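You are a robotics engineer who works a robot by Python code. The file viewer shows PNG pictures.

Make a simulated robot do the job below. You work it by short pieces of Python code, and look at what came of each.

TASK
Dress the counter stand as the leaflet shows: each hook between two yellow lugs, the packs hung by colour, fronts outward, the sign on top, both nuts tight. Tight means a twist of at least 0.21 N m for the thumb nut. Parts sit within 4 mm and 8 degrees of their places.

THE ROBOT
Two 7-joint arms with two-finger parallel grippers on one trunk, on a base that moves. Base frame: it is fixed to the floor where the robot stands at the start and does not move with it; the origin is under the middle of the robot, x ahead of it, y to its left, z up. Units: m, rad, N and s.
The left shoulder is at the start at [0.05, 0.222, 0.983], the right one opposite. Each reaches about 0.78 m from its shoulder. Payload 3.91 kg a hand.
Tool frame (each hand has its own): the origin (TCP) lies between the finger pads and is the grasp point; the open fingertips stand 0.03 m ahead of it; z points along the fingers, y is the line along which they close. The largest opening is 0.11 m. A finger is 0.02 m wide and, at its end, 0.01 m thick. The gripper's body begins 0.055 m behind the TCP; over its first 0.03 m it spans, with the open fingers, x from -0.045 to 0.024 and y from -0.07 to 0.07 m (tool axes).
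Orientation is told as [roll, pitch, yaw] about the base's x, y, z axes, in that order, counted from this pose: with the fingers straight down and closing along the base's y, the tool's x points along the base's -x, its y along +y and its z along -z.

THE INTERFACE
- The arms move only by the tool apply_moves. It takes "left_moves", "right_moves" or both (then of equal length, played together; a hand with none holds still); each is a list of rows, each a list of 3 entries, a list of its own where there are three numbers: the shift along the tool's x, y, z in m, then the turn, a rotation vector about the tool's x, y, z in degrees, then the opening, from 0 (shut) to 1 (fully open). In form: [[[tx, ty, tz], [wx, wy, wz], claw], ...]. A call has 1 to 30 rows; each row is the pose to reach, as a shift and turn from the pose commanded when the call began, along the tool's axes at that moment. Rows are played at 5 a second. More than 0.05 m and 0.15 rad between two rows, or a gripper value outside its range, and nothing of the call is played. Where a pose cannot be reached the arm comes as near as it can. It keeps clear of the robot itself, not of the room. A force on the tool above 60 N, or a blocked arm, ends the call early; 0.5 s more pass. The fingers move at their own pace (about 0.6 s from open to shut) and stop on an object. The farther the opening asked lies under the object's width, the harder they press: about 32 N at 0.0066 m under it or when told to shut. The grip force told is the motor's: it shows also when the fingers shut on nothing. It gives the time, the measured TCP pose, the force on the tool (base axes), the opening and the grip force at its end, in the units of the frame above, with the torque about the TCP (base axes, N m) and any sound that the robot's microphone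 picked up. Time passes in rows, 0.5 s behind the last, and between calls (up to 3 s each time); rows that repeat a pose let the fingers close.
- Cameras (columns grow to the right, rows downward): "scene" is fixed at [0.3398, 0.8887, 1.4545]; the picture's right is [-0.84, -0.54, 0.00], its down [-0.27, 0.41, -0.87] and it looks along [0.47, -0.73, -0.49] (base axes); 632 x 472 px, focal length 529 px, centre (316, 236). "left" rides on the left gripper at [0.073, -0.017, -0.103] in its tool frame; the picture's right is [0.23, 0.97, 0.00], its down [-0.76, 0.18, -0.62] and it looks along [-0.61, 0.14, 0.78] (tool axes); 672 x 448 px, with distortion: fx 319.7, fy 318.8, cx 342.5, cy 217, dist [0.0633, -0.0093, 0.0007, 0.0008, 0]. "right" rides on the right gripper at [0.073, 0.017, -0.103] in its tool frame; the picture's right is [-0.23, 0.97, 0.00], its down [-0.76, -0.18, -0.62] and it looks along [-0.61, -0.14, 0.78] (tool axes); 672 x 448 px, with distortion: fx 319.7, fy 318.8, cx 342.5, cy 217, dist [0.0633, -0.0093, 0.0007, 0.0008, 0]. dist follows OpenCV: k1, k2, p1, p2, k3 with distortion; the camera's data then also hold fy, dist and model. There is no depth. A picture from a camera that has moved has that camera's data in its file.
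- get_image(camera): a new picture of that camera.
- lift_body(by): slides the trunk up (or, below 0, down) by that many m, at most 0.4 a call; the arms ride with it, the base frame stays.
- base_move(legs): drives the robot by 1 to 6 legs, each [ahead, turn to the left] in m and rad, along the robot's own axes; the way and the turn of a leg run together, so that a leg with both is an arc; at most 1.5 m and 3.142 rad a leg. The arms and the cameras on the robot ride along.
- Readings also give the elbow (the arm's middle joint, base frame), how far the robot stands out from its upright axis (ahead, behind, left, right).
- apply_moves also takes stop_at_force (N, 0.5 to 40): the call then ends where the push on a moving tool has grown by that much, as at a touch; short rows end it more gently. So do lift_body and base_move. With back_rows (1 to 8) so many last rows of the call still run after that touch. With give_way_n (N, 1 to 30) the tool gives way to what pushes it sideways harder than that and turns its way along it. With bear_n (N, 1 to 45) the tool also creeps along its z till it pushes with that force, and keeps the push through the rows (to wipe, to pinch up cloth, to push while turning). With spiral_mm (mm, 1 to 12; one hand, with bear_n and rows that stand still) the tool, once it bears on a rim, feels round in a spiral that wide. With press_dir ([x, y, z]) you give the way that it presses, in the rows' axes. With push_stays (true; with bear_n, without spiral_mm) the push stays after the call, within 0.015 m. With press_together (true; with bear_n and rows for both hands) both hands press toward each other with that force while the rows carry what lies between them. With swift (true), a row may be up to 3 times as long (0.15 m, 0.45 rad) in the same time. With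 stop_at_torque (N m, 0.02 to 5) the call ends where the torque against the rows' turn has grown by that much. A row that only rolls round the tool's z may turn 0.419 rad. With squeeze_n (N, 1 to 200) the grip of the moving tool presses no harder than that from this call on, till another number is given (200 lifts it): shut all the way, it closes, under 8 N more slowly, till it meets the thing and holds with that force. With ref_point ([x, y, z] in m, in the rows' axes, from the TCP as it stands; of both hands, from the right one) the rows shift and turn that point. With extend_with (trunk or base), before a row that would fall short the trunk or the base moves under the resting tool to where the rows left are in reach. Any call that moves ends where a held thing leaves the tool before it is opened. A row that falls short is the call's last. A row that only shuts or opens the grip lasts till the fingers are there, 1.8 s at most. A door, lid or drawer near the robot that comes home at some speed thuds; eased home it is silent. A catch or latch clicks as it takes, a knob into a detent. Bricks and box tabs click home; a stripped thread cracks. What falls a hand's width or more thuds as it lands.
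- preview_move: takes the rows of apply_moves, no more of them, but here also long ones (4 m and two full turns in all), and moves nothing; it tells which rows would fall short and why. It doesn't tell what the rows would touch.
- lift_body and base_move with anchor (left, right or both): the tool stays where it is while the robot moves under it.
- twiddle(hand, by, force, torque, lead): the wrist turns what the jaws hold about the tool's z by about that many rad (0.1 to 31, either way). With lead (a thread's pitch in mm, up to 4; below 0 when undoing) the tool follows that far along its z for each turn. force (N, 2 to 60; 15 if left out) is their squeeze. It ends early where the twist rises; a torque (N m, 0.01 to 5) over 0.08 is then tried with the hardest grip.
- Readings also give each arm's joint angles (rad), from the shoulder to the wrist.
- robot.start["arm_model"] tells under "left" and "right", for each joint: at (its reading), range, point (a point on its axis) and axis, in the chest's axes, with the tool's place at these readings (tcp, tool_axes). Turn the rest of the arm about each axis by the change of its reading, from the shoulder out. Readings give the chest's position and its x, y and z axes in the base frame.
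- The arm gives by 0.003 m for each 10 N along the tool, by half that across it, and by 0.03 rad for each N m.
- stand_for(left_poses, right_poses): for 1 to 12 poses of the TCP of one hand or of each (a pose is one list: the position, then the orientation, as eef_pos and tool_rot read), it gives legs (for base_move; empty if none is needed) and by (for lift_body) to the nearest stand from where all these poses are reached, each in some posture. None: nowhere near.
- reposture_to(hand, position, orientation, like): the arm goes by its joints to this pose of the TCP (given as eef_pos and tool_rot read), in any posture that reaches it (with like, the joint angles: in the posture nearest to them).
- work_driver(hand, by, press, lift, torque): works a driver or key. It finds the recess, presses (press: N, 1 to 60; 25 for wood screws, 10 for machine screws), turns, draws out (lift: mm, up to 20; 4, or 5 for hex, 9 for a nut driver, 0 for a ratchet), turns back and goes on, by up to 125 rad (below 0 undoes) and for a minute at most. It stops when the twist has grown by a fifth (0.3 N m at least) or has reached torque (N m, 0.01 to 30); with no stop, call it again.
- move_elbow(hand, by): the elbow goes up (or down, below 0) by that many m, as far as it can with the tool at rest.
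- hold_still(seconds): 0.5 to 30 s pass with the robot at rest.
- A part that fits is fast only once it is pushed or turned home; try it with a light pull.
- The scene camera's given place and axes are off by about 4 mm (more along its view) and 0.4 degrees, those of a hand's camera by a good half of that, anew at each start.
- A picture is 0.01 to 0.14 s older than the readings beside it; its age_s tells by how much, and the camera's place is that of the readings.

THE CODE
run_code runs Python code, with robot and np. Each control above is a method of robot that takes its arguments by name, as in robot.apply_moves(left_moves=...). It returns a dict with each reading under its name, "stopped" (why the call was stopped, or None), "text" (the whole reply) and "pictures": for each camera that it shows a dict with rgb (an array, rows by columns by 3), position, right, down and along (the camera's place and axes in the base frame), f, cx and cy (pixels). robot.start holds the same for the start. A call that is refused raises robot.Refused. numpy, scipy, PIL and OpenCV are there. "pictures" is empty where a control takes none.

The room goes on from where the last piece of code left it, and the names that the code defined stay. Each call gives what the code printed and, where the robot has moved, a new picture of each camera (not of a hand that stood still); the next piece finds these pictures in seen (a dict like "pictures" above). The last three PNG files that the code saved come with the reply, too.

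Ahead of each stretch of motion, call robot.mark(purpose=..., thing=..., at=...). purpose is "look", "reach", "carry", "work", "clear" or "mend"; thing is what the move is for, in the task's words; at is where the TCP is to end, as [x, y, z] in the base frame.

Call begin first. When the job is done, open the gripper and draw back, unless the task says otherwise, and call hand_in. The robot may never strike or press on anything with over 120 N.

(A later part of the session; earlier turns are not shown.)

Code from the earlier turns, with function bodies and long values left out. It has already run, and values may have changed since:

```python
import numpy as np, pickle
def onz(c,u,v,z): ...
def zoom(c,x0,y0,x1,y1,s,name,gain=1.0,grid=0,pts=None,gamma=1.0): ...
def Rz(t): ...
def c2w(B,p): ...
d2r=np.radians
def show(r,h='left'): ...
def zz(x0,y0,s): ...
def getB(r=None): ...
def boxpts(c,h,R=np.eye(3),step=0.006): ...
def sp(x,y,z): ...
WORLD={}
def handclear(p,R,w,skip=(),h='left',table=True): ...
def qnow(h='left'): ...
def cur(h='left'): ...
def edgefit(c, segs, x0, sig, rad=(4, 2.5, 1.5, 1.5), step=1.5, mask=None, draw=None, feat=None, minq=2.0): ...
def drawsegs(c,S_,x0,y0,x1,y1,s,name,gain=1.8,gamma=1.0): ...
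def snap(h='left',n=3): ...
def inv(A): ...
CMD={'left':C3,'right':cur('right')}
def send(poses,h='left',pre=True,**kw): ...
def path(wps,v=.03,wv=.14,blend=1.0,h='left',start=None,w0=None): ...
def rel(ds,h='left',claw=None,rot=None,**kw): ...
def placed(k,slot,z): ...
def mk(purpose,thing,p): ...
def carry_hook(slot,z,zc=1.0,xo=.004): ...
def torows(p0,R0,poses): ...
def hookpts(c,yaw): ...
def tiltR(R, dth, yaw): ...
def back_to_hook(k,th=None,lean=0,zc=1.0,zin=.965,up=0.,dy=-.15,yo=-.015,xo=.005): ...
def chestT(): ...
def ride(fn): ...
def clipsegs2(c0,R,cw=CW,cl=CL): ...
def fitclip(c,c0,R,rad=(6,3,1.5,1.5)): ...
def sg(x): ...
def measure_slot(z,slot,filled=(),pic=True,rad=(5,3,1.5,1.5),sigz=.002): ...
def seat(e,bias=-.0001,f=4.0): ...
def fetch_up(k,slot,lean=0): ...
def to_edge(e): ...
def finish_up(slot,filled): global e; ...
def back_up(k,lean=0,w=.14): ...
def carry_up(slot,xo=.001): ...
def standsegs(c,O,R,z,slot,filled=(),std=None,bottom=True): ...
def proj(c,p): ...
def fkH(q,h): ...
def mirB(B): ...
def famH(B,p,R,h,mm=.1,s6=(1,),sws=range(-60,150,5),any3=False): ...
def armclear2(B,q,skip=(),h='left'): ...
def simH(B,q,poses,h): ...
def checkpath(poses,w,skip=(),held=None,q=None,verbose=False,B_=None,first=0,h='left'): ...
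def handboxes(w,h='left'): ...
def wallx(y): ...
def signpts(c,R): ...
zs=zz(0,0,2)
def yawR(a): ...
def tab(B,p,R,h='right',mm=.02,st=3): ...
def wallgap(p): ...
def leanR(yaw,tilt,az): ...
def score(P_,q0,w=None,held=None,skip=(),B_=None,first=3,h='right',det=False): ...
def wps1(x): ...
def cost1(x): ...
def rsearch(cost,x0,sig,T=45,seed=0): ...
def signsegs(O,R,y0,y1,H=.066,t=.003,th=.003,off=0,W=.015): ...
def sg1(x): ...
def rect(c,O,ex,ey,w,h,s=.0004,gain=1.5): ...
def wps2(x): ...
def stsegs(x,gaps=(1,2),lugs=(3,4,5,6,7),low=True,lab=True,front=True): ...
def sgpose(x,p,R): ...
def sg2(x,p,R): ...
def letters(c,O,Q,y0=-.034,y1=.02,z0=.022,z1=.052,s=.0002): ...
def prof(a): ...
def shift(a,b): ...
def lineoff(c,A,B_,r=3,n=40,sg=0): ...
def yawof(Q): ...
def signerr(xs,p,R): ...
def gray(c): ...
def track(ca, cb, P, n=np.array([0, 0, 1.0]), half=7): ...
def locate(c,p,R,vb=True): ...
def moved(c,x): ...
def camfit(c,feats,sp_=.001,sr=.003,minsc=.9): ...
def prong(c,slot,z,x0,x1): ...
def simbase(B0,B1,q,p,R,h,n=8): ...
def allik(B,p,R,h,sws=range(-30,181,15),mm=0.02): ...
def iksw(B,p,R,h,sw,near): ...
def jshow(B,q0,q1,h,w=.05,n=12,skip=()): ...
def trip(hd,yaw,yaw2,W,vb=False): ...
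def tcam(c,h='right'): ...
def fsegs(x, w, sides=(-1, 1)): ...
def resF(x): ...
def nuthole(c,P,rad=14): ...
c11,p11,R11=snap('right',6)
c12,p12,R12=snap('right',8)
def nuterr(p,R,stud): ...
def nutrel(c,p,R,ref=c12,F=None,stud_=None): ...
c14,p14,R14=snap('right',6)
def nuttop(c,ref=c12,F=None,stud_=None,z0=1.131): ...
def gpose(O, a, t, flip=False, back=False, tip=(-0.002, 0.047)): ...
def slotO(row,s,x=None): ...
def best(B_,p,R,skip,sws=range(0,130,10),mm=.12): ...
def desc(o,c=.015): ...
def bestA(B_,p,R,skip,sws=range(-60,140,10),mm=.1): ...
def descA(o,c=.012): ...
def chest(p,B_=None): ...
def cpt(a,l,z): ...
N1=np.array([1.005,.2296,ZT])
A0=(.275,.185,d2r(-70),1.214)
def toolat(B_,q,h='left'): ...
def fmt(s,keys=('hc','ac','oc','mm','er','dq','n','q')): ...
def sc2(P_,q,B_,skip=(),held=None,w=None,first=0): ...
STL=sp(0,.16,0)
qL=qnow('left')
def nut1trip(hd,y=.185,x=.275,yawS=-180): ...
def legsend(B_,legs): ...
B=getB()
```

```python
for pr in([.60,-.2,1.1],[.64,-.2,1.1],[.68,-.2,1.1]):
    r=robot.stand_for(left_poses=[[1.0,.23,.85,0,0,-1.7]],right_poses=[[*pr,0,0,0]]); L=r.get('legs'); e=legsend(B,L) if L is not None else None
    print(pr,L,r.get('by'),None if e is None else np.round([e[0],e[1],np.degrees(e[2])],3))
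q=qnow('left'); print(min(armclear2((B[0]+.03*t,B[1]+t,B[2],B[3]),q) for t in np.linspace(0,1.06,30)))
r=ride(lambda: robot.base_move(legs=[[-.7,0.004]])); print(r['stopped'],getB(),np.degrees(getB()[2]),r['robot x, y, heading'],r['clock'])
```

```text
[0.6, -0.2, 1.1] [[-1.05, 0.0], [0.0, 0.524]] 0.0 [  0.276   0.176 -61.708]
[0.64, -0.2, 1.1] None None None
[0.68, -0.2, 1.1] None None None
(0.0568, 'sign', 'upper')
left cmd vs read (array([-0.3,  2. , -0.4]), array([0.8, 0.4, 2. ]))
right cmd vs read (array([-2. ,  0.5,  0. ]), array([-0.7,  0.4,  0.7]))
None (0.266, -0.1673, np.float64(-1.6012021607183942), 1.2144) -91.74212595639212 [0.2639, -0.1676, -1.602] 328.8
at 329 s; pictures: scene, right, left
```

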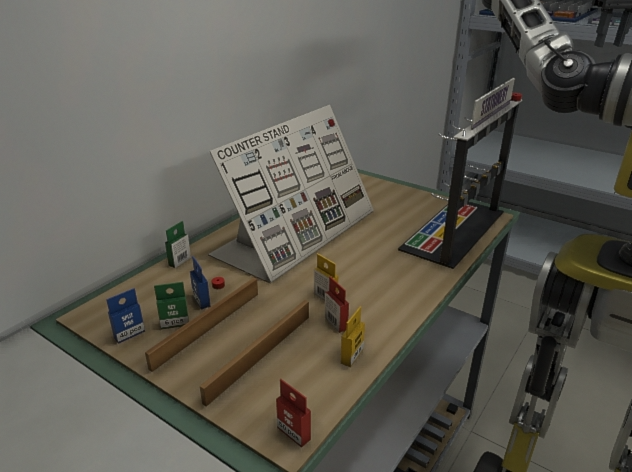

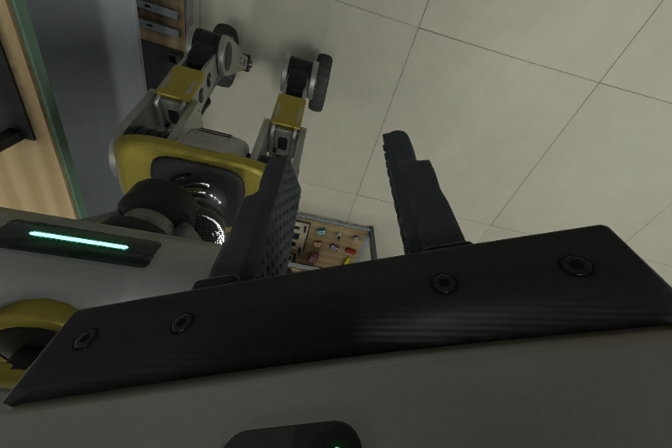

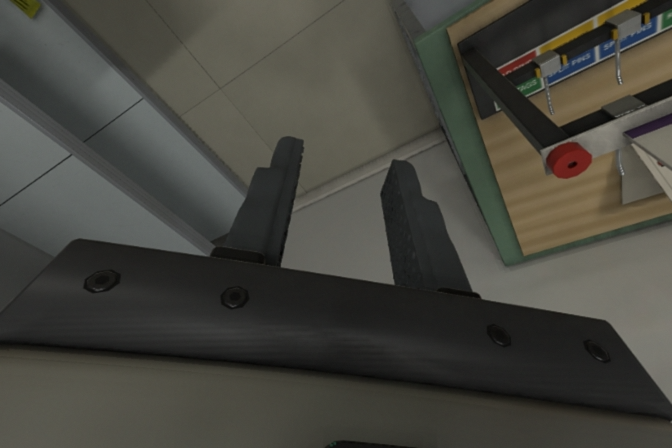

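```python
B=getB()
for pl,pr in[([.9,.23,.9],[.64,-.2,1.1]),([.9,.23,.9],[.68,-.2,1.1]),([.9,.23,.9],[.7,-.1,1.1]),([1.0,.45,.88],[.6,-.1,1.1]),([1.0,.5,.88],[.62,-.05,1.1]),([1.0,.5,.88],[.64,-.05,1.1]),([1.0,.55,.88],[.6,-.05,1.1])]:
    r=robot.stand_for(left_poses=[[*pl,0,0,-1.7]],right_poses=[[*pr,0,0,0]]); L=r.get('legs'); e=legsend(B,L) if L is not None else None
    print(pl,pr,L,r.get('by'),None if e is None else np.round([e[0],e[1],np.degrees(e[2])],3))
qL=qnow('left')
for hd,y in((-60,.2),(-60,.22),(-62,.235)): nut1trip(hd,y=y,x=.272)
```

```text
[0.9, 0.23, 0.9] [0.64, -0.2, 1.1] [[-0.225, 0.0], [0.0, 1.047]] -0.1 [  0.273   0.058 -31.753]
[0.9, 0.23, 0.9] [0.68, -0.2, 1.1] [[-0.225, 0.0], [0.0, 1.047]] 0.0 [  0.273   0.058 -31.753]
[0.9, 0.23, 0.9] [0.7, -0.1, 1.1] [[-0.225, 0.0], [0.0, 1.047]] 0.0 [  0.273   0.058 -31.753]
[1.0, 0.45, 0.88] [0.6, -0.1, 1.1] [[-0.375, 0.0], [0.0, 0.524]] 0.0 [  0.277   0.208 -61.719]
[1.0, 0.5, 0.88] [0.62, -0.05, 1.1] None None None
[1.0, 0.5, 0.88] [0.64, -0.05, 1.1] None None None
[1.0, 0.55, 0.88] [0.6, -0.05, 1.1] None None None
-60 {'hc': 0.023, 'ac': 0.032, 'oc': 9, 'mm': 0.003, 'er': 0.0, 'dq': 0.221, 'n': 36, 'q': [1.582, 1.239, -2.513, 0.872, -0.855, 0.912, 1.821]}
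     {'hc': 0.008, 'ac': 0.043, 'oc': 9, 'mm': 0.001, 'er': 0.0, 'dq': 0.215, 'n': 21, 'q': [2.188, 0.602, -2.008, 1.648, -1.078, 1.486, 1.96]}
-60 {'hc': 0.023, 'ac': 0.032, 'oc': 9, 'mm': 0.008, 'er': 0.0, 'dq': 0.199, 'n': 36, 'q': [1.562, 1.197, -2.489, 0.856, -0.855, 0.92, 1.852]}
     {'hc': 0.008, 'ac': 0.043, 'oc': 9, 'mm': 0.004, 'er': 0.0, 'dq': 0.201, 'n': 21, 'q': [2.185, 0.532, -2.041, 1.557, -1.046, 1.468, 1.918]}
-62 {'hc': 0.023, 'ac': 0.032, 'oc': 9, 'mm': 0.004, 'er': 0.0, 'dq': 0.201, 'n': 37, 'q': [1.575, 1.221, -2.503, 0.868, -0.857, 0.915, 1.873]}
     {'hc': 0.008, 'ac': 0.043, 'oc': 9, 'mm': 0.001, 'er': 0.0, 'dq': 0.208, 'n': 21, 'q': [2.167, 0.544, -2.031, 1.525, -1.063, 1.485, 1.922]}
at 329 s; pictures: scene
```

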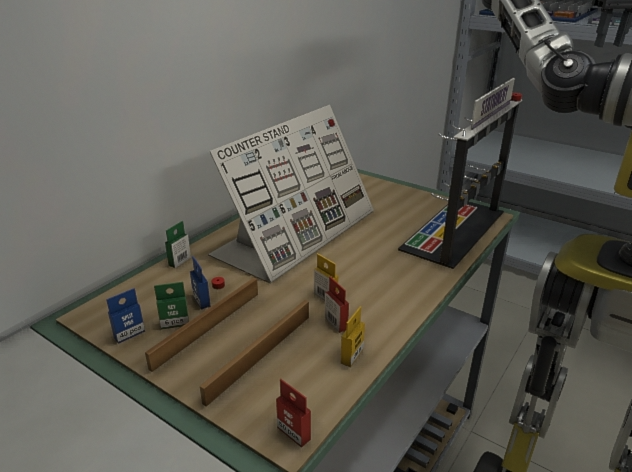

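```python
nut1trip(-53,y=.195,x=.276)
r=ride(lambda: robot.base_move(legs=[[float(-(.195-B[1])),0.0],[0,float(d2r(-53+.7)-B[2])]])); B=getB(); print(r['stopped'],B,np.degrees(B[2]),r['robot x, y, heading'],r['clock'],r['stands out'])
cl,pl_,Rl_=snap('left',4); zoom(cl,0,0,672,448,2,'s1.png',gain=1.3)
```

```text
-53 {'hc': 0.023, 'ac': 0.032, 'oc': 9, 'mm': 0.135, 'er': 0.0, 'dq': 0.157, 'n': 36, 'q': [1.487, 1.078, -2.354, 0.799, -0.919, 0.965, 1.848]}
     {'hc': 0.008, 'ac': 0.043, 'oc': 9, 'mm': 0.116, 'er': 0.0, 'dq': 0.161, 'n': 21, 'q': [2.163, 0.428, -1.993, 1.542, -1.03, 1.456, 1.892]}
left cmd vs read (array([-1.2, -1.1, -0.5]), array([-1.8,  0.8,  1. ]))
right cmd vs read (array([-0.7, -0.8, -1.6]), array([ 0.9, -1.8,  0.3]))
None (0.2765, 0.1965, np.float64(-0.9190150760244713), 1.2141) -52.6556851650967 [0.2781, 0.1967, -0.917] 333.2 [0.432, 0.293, 0.491, 0.487]
at 333 s; pictures: scene, right, left, s1.png
```

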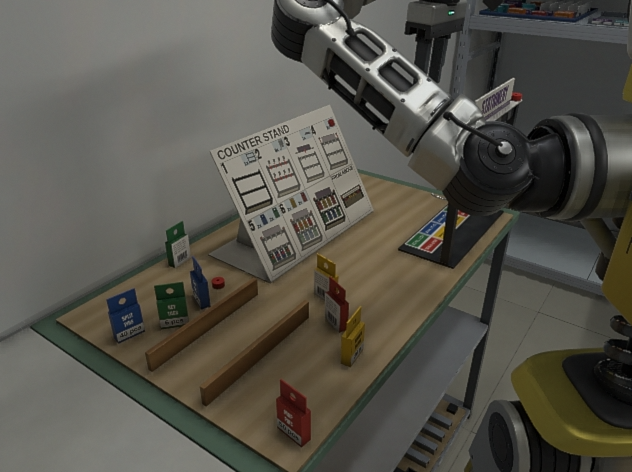

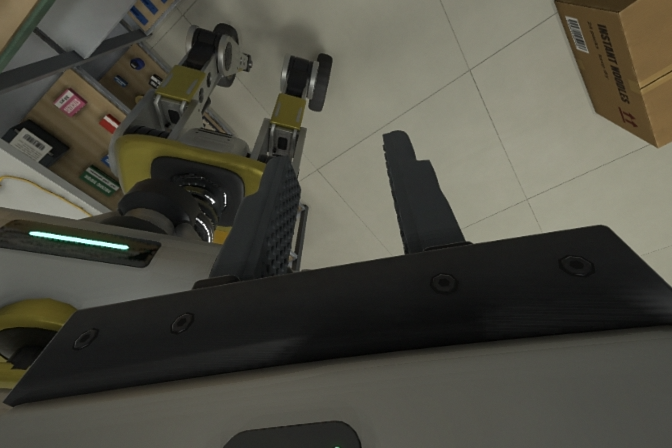

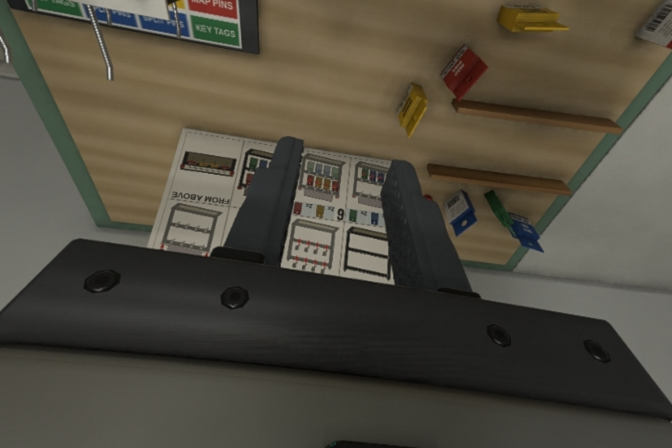

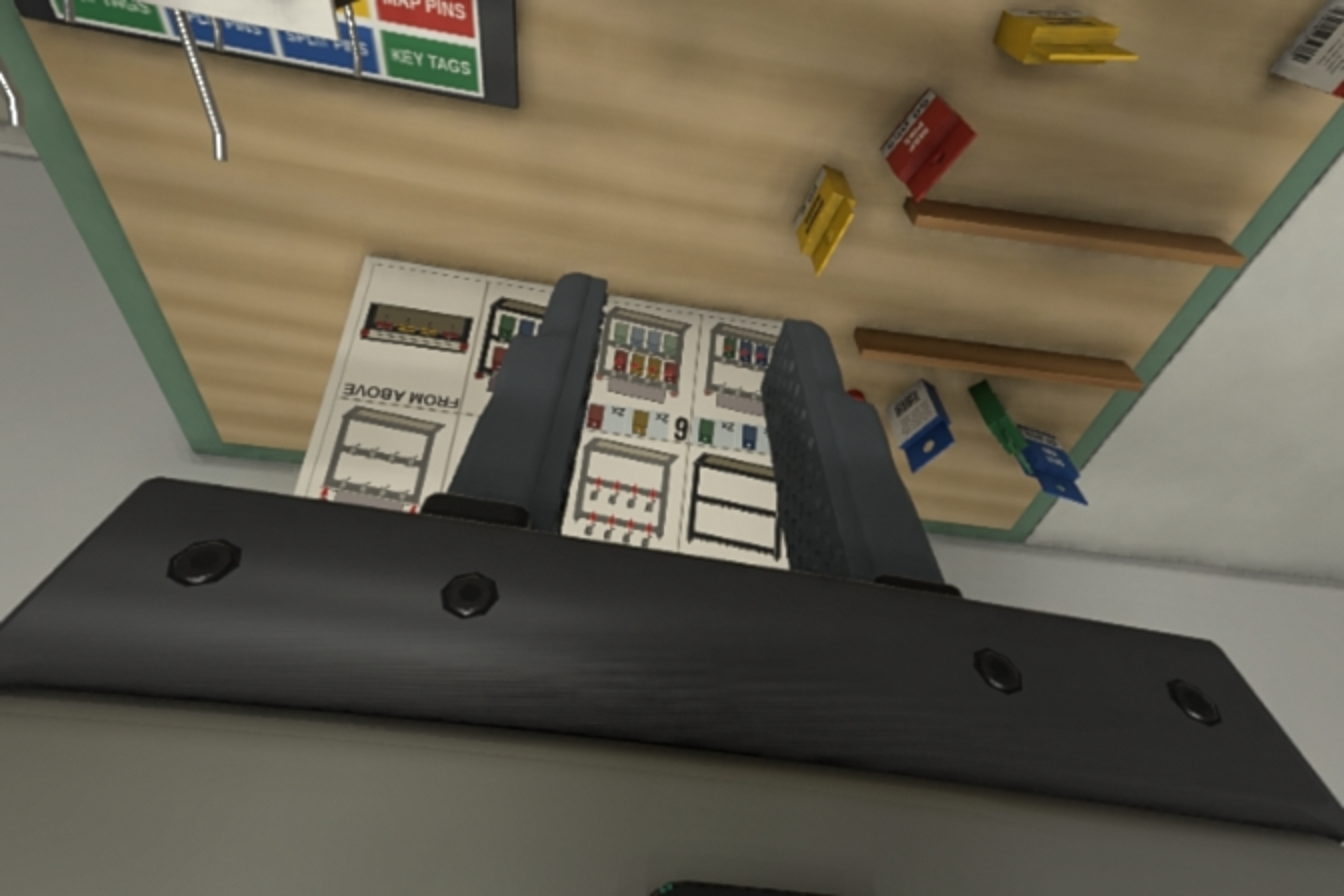

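```python
y0=np.degrees(B[2])+45; y1=262; f=lambda t: y0+(y1-y0)*t
P1=path([(np.array([.75,.06,1.20]),leanR(d2r(f(.3)),d2r(6),0),.38),(np.array([.84,.17,1.11]),yawR(f(.62)),.38),(np.array([.95,.245,1.01]),yawR(f(.92)),.38),(N1+[-.002,.002,.105],yawR(y1),.38)],v=.035,wv=.148)
qs=checkpath(P1,None); print(fmt(sc2(P1,qnow(),B)))
mk('reach','thumb nut',N1+[0,0,.034])
r=send(P1); show(r)
c20,p20,R20=snap('left',6); print(p20,CMD['left'][0])
u=nuthole(c20,N1+[0,0,.016],rad=10); print(u,np.round(onz(c20,*u,.8255),4))
zoom(c20,0,0,672,300,2,'s1.png',gain=1.5,pts=[u])
```

```text
rows 33 hand (0.0243, 'leaf', 'box', 32) arm (0.0563, 'leaf', 'fore', 32) held (9,) margin 0.16 short 0.000 end sw 56 [ 1.78  1.19 -2.39  0.99 -1.13  1.11  2.01]
{'hc': 0.024, 'ac': 0.056, 'oc': 9, 'mm': 0.156, 'er': 0.0, 'dq': 0.17, 'n': 33, 'q': [1.779, 1.194, -2.391, 0.99, -1.127, 1.108, 2.007]}
stop None | pos [1.0017, 0.2326, 0.9132] rot [-0.002, -0.006, -1.709] F [-0.7, 0.2, 0.1] T [0.04, -0.02, -0.01] w 0.0409 0.0 q [1.627, 1.241, -2.124, 0.991, -1.26, 1.169, 2.032] elb [0.771, 0.3671, 1.211]
    left joints allow a turn about the tool's z of : [5.061, -0.873]
[1.0006 0.2327 0.9131] [1.003  0.2316 0.9142]
[351.486  120.8141] [1.005  0.2312 0.8255]
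at 341 s; pictures: scene, left, s1.png
```

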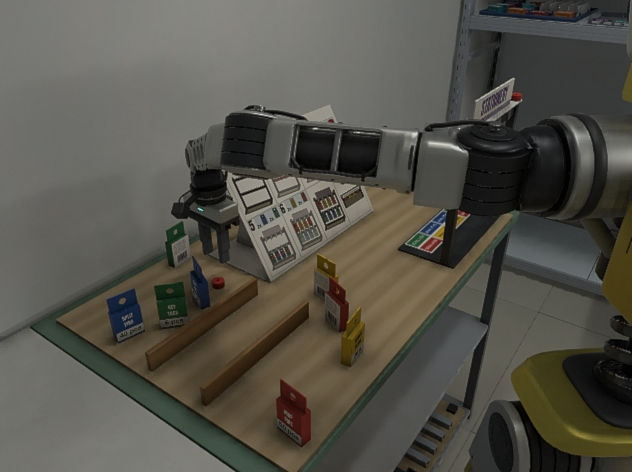

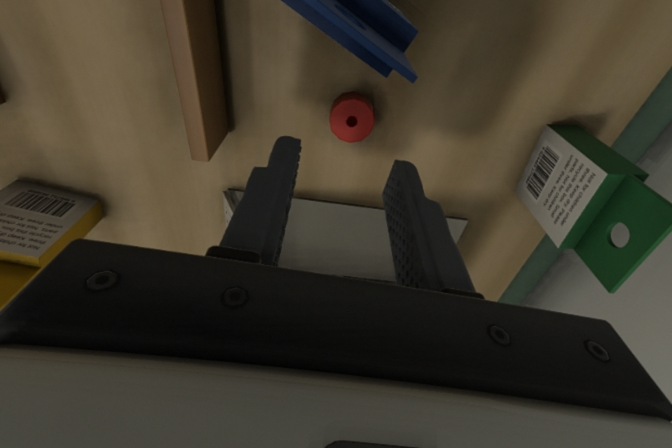

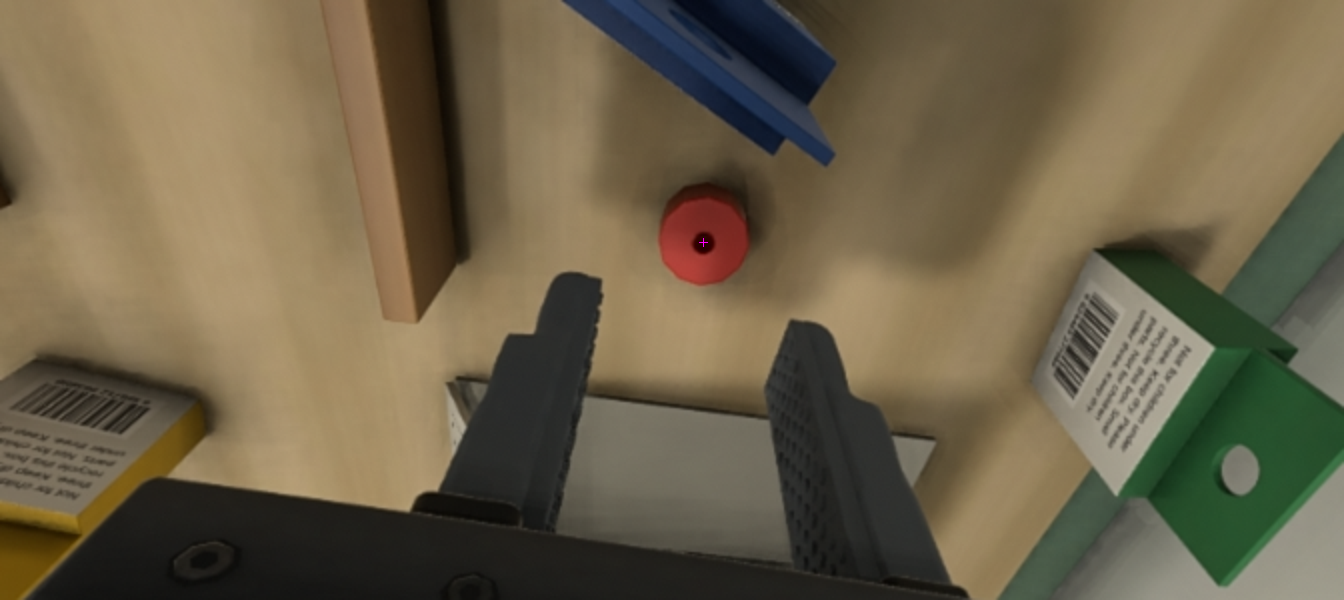

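```python
print('b2 tab corner',np.round(onz(c20,*zs(830,160),.9037),4))
pn=onz(c20,*u,.8255); d=pn-(p20+R20@[0,-.0005,0]); print(np.round(d,4))
r=rel([[d[0]*.6,d[1]*.6,-.02],[d[0],d[1],-.04],[d[0],d[1],-.052]],rot=[0,.003,0]); show(r)
c21,p21,R21=snap('left',6); u=nuthole(c21,pn); pn2=onz(c21,*u,.8255); print(np.round(pn2,4),'in tool',np.round((pn2-p21)@R21*1000,1),p21)
zoom(c21,260,60,440,200,5,'s1.png',gain=1.8,pts=[u])
```

```text
b2 tab corner [1.0192 0.2783 0.9037]
[ 0.0048 -0.0016 -0.0876]
stop None | pos [1.0047, 0.2288, 0.8614] rot [-0.005, 0.002, -1.711] F [0.4, -0.1, 0.6] T [0.0, 0.01, 0.01] w 0.0409 0.0 q [1.431, 1.138, -2.1, 0.834, -1.136, 1.063, 1.95] elb [0.7752, 0.3413, 1.1865]
    left joints allow a turn about the tool's z of : [4.887, -1.047]
[1.0053 0.2299 0.8255] in tool [ 0.6  0.9 35.4] [1.0045 0.2294 0.8609]
at 342 s; pictures: scene, left, s1.png
```

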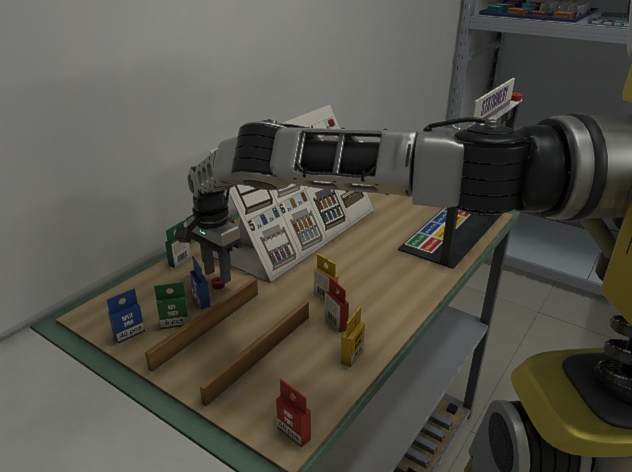

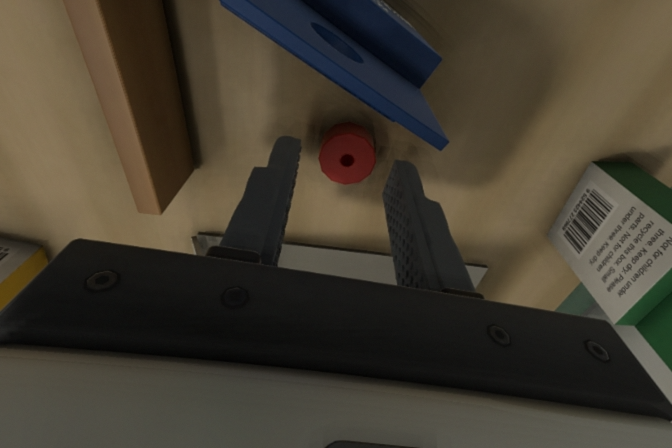

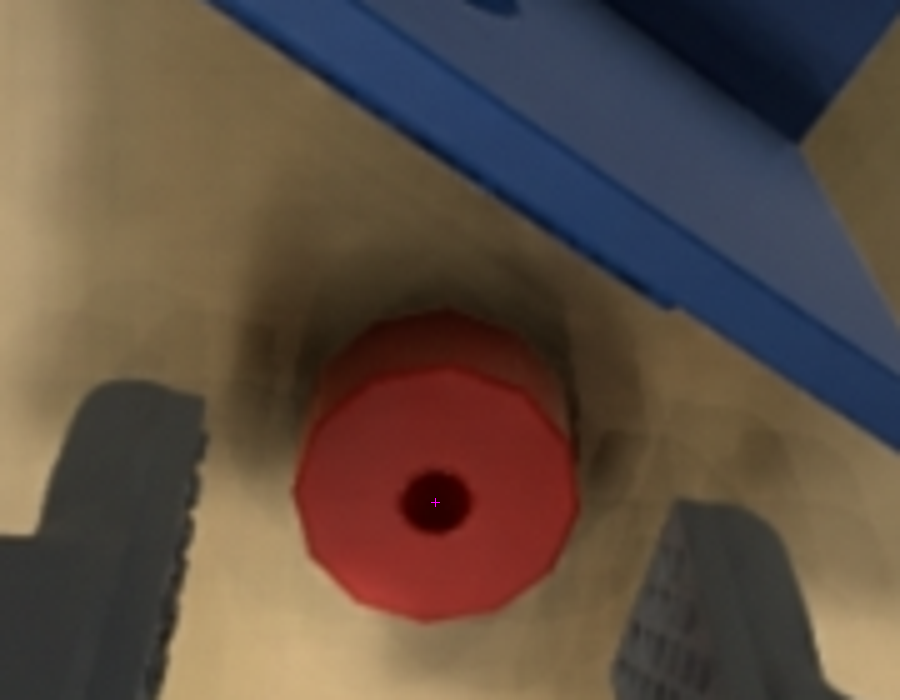

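```python
d=R21@[.0005,.0014,0]; d[2]=0
r=rel([d+[0,0,-.008],d+[0,0,-.015],d+[0,0,-.018],d+[0,0,-.018]],claw=[.37,.34,.32,0]); show(r)
c22,p22,R22=snap('left',6); u=nuthole(c22,pn2); ph=onz(c22,*u,.8255); print(np.round(ph,4),'in tool',np.round((ph-p22)@R22*1000,1),p22)
NUT=(ph-p22)@R22+[0,0,.0162]
zoom(c22,260,90,440,230,5,'s1.png',gain=2.2,pts=[u])
y2=185
P2=path([(N1+[-.002,.002,.12],yawR(y1),0),(np.array([.95,.235,1.0]),yawR(y1-8),0),(np.array([.85,.15,1.08]),yawR(y1-25),0),(np.array([.69,-.04,1.19]),yawR(y2+8),0),(STL+[.004,.012,1.19],yawR(y2),0),(STL+[0,0,1.189],yawR(y2),0)],v=[.025,.035,.035,.035,.03,.02],w0=0)
qs=checkpath(P2,.027,skip=('nut1',),held=boxpts([0,0,.026],[.014,.014,.008]),first=1)
```

```text
stop None | pos [1.0079, 0.2303, 0.8432] rot [-0.009, 0.001, -1.708] F [0.2, 0.8, -0.4] T [-0.02, 0.01, 0.02] w 0.0264 32.2 q [1.354, 1.091, -2.079, 0.75, -1.084, 1.042, 1.901] elb [0.7778, 0.3273, 1.1743]
    left joints allow a turn about the tool's z of : [4.887, -1.222]
[1.0068 0.2307 0.8255] in tool [ 0.5 -0.7 17.6] [1.0076 0.23   0.843 ]
rows 22 hand (0.0127, 'sign', 'fin+', 21) arm (0.047, 'leaf', 'fore', 1) held (0.0259, 'Pb2', 1) margin 0.30 short 0.000 end sw 76 [ 2.05  0.44 -1.71  1.46 -1.15  1.68  2.02]
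at 343 s; pictures: scene, left, s1.png
```

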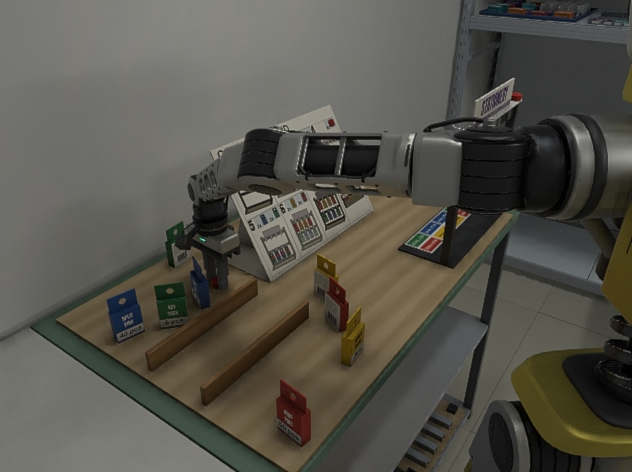

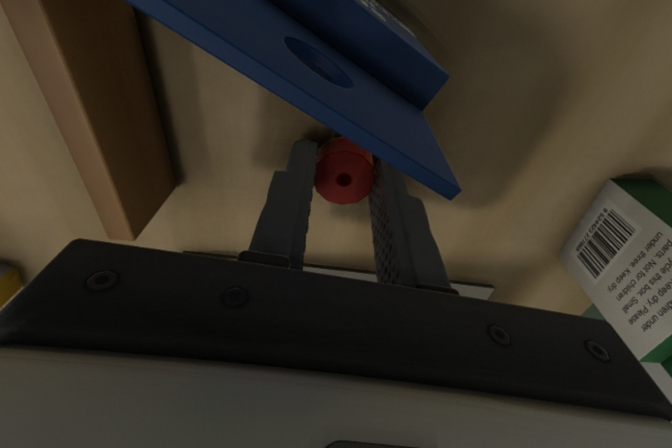

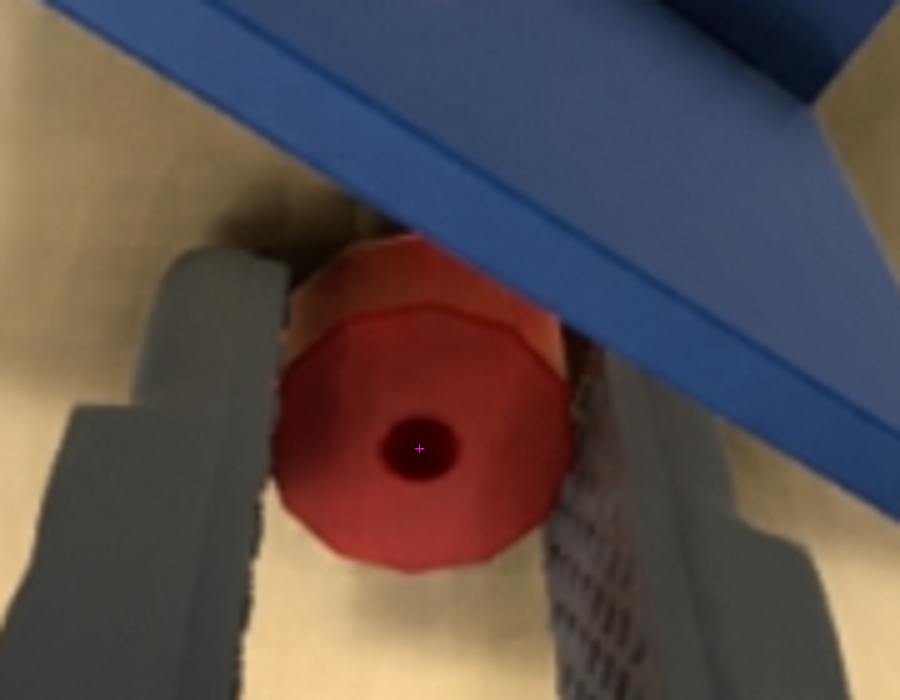

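```python
mk('carry','thumb nut',STL+[0,0,1.15])
r=send(P2); show(r); WORLD.pop('nut1',None)
c23,p23,R23=snap('left',8); print(p23,CMD['left'][0])
zoom(c23,230,60,430,230,5.5,'s1.png',gain=1.3,pts=proj(c23,np.array([STL+[0,0,1.112],STL+[0,0,1.1225]])))
```

```text
stop None | pos [0.6363, -0.1146, 1.189] rot [-0.002, -0.003, -3.048] F [-0.5, -0.5, -0.2] T [0.03, 0.0, 0.0] w 0.0264 31.9 q [2.047, 0.442, -1.721, 1.463, -1.145, 1.676, 2.023] elb [0.7184, 0.1604, 1.3407]
    left joints allow a turn about the tool's z of : [5.061, -1.047]
[ 0.6357 -0.1133  1.1887] [ 0.6364 -0.113   1.189 ]
at 348 s; pictures: scene, left, s1.png
```

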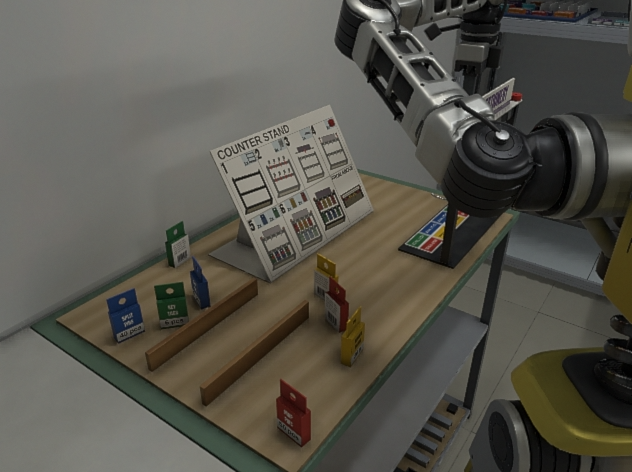

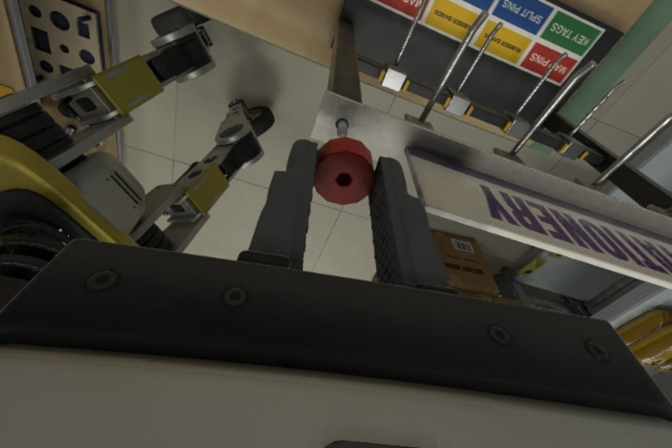

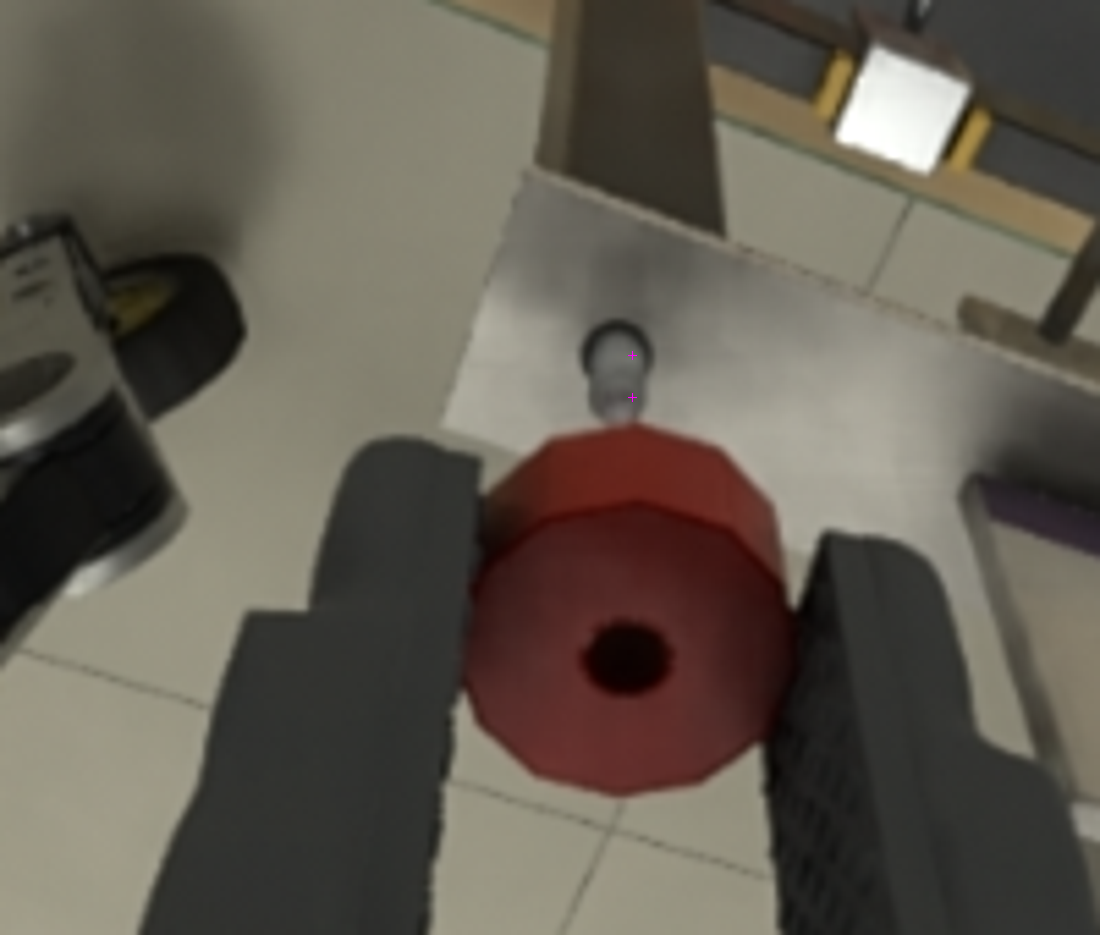

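```python
z10=zz(230,60,5.5)
studL=onz(c23,*z10(617,399),1.1225); print(np.round(studL,4),np.round(onz(c23,*z10(618,357),1.112),4))
FL=[(z10(530,172),1.112,6),(z10(975,482),1.112,5)]
e=nuterr(p23,R23,studL); print(np.round(e,4))
r=rel([[-e[0],-e[1],-.012],[-e[0],-e[1],-.023],[-e[0],-e[1],-e[2]+.0025]]); show(r)
c24,p24,R24=snap('left',8); print(np.round(nuterr(p24,R24,studL),4))
for u,z,hf in FL:
    P=onz(c23,*u,z); ub,sc_,Hh=track(c23,c24,P,half=hf); print(np.round((onz(c24,*ub,z)-P)*1000,1),round(sc_,3),np.round(np.linalg.eigvalsh(Hh),2))
zoom(c24,250,60,460,230,5,'s1.png',gain=1.5,pts=proj(c24,np.array([onz(c23,*u,z) for u,z,_ in FL])))
```

```text
[ 0.6358 -0.1116  1.1225] [ 0.6357 -0.1117  1.112 ]
[ 0.0003 -0.0009  0.0325]
stop None | pos [0.6367, -0.1121, 1.1583] rot [-0.002, -0.003, -3.048] F [0.0, -0.4, 0.0] T [-0.02, 0.05, -0.05] w 0.0264 32.5 q [2.002, 0.463, -1.744, 1.522, -1.183, 1.616, 2.046] elb [0.7294, 0.1616, 1.3276]
    left joints allow a turn about the tool's z of : [5.061, -1.222]
[0.0003 0.     0.0012]
[-0.2 -0.   0. ] 0.94 [0.12 0.16]
[-0.3 -0.5  0. ] 0.991 [0.06 0.08]
at 349 s; pictures: scene, left, s1.png
```

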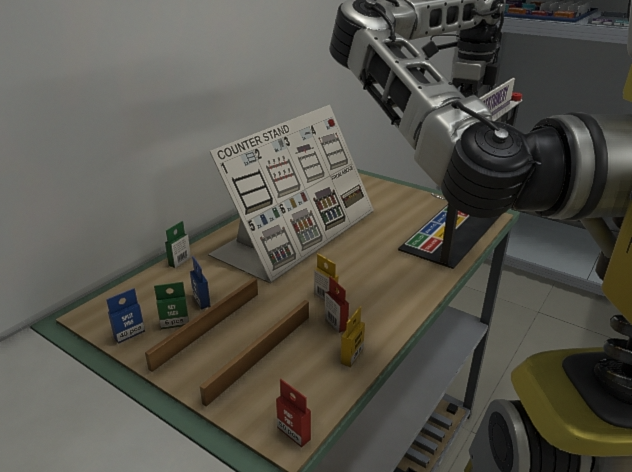

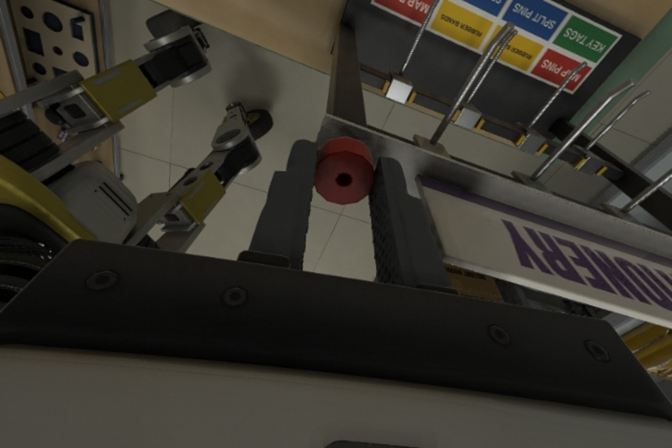

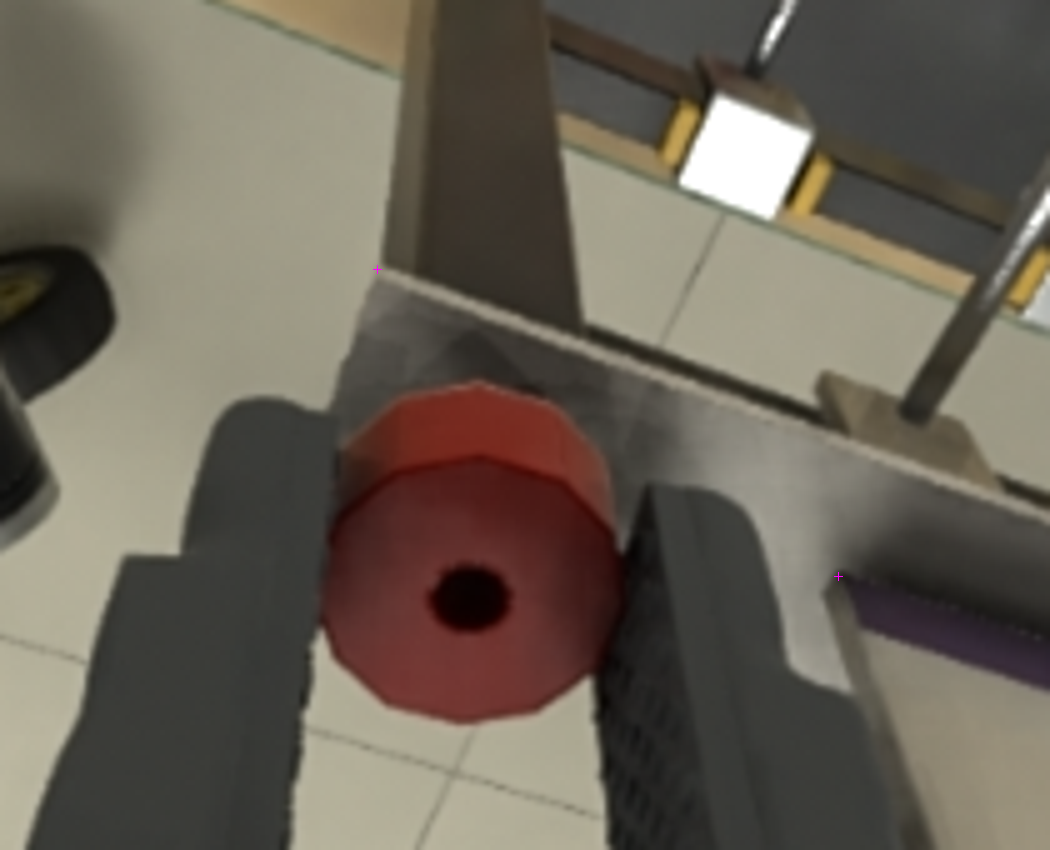

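```python
mk('work','thumb nut',STL+[0,0,1.146])
r=rel([[-.0004,-.0001,-z] for z in (.0015,.003,.0045,.006,.0075,.009,.011)],stop_at_force=3); show(r)
c25,p25,R25=snap('left',6); print(nutrel(c25,p25,R25,ref=c23,F=FL,stud_=studL),p25)
zoom(c25,250,60,460,230,5,'s1.png',gain=1.6)
```

```text
STOPPED stopped in row 3 (left hand): the force on the tool changed by as much as was asked; the commanded pose now lies on the row's line, as far along as the tool got
stop stopped in row 3 (left hand): the force on the tool changed by as much as was asked; the commanded pose now lies on the row's line, as far along as the tool got | pos [0.6355, -0.113, 1.1575] rot [-0.002, -0.002, -3.048] F [-0.3, 0.4, -0.3] T [-0.01, -0.01, -0.02] w 0.0264 32.2 q [2.0, 0.463, -1.745, 1.524, -1.187, 1.613, 2.047] elb [0.7277, 0.1593, 1.329]
    left joints allow a turn about the tool's z of : [5.061, -1.222]
    stopped in row 3 (left hand) : the force on the tool changed by as much as was asked; the commanded pose now lies on the row's line, as far along as the tool got
(array([0.2, 0. , 0.1]), 2) [ 0.6347 -0.1128  1.1564]
at 350 s; pictures: scene, s1.png
```

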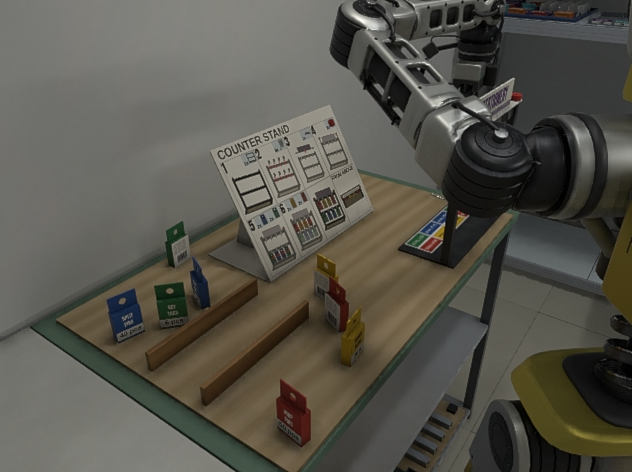

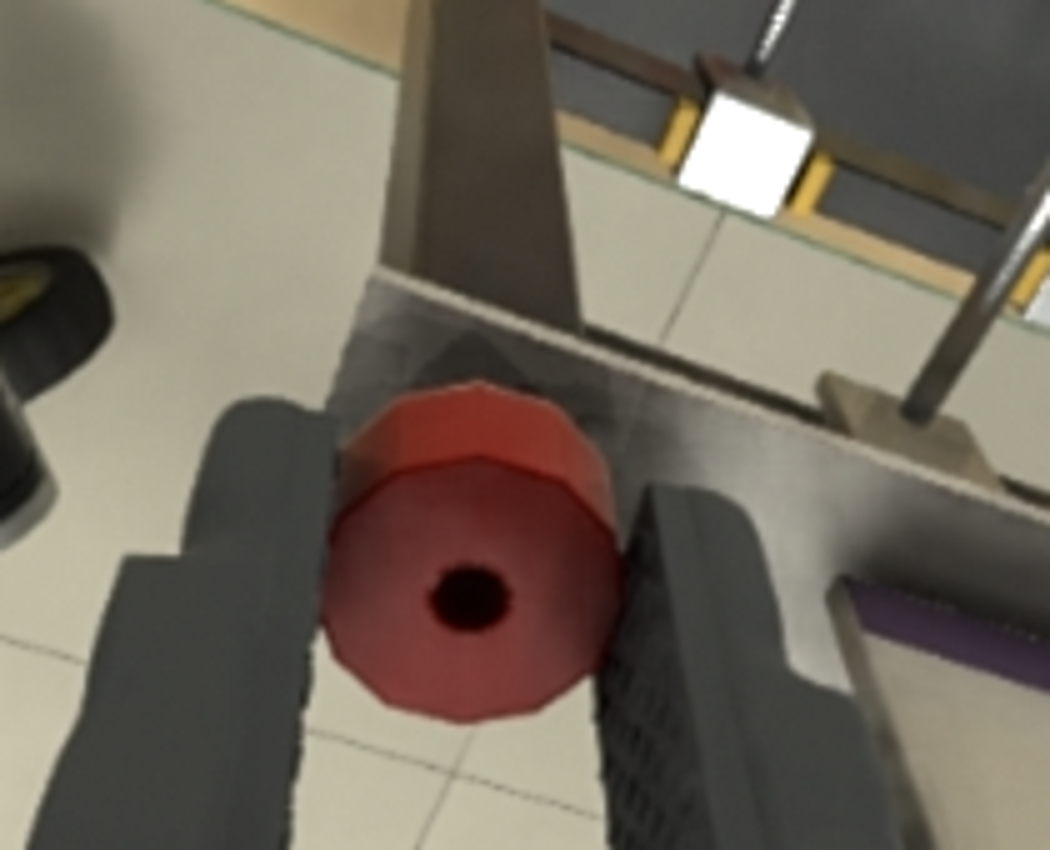

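```python
def nutfit(ct_,x0,skipk=(),fixr=None):
    # tool frame; x: cx,cy,ztop,r,phase,height
    def sg(x):
        o=[]
        for k in range(12):
            a0=x[4]+k*np.pi/6; am=a0+np.pi/12
            v=lambda a,z: np.array([x[0]+x[3]*np.cos(a),x[1]+x[3]*np.sin(a),z])
            A,B_=v(a0,x[2]),v(a0+np.pi/6,x[2])
            if abs(np.sin(am))<.9: o.append((A*.85+B_*.15,A*.15+B_*.85,0))
            if np.cos(am)>.6:
                A,B_=v(a0,x[2]+x[5]),v(a0+np.pi/6,x[2]+x[5]); o.append((A*.85+B_*.15,A*.15+B_*.85,0))
        return o
    best_=None
    for ph in np.arange(0,np.pi/6,np.pi/36):
        x=np.array(x0,float); x[4]=ph
        try:
            x,info=edgefit(ct_,sg,x,[.002,.002,.003 if fixr else .0001,.00002 if fixr else .001,.05,.002],rad=(2.5,1.5,1.2),step=.7,feat=lambda a:a[...,0]*1.0-.5*a[...,1])
            if best_ is None or info['rms']<best_[1]['rms']: best_=(x,info,sg)
        except Exception as e: pass
    return best_
xr,ir,sgr=nutfit(tcam(c11),[.0001,.0004,.018,.0139,0,.016]); print('right',np.round(xr*1000,2),ir['rms'],ir['n'])
xr2,ir,_=nutfit(tcam(c14),[.0001,.0004,.018,xr[3],0,.016],fixr=True); print('right',np.round(xr2*1000,2),ir['rms'],ir['n'])
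for c_ in(c22,c23,c25):
    xl,il,sgl=nutfit(tcam(c_,'left'),[.0005,-.0007,.0176,xr[3],0,.016],fixr=True); print('left',np.round(xl*1000,2),il['rms'],il['n'])
drawsegs(tcam(c25,'left'),sgl(xl),300,125,390,215,11,'s1.png',gain=2)
zoom(c23,325,108,360,143,28,'s2.png',gain=1.7)
zoom(c12,325,108,360,143,28,'s3.png',gain=1.2)
```

```text
right [  0.28   0.25  18.    14.02 132.57  14.11] 0.34 146
right [ -1.75   0.1   20.46  14.02 148.28  15.07] 0.31 123
left [  0.46  -1.05  18.75  14.02 354.12  12.44] 0.28 95
left [ -0.48  -0.37  19.1   14.02 350.78  13.88] 0.29 150
left [ -0.55  -0.31  19.22  14.02 353.79  14.46] 0.26 166
at 350 s; pictures: s1.png, s2.png, s3.png
```

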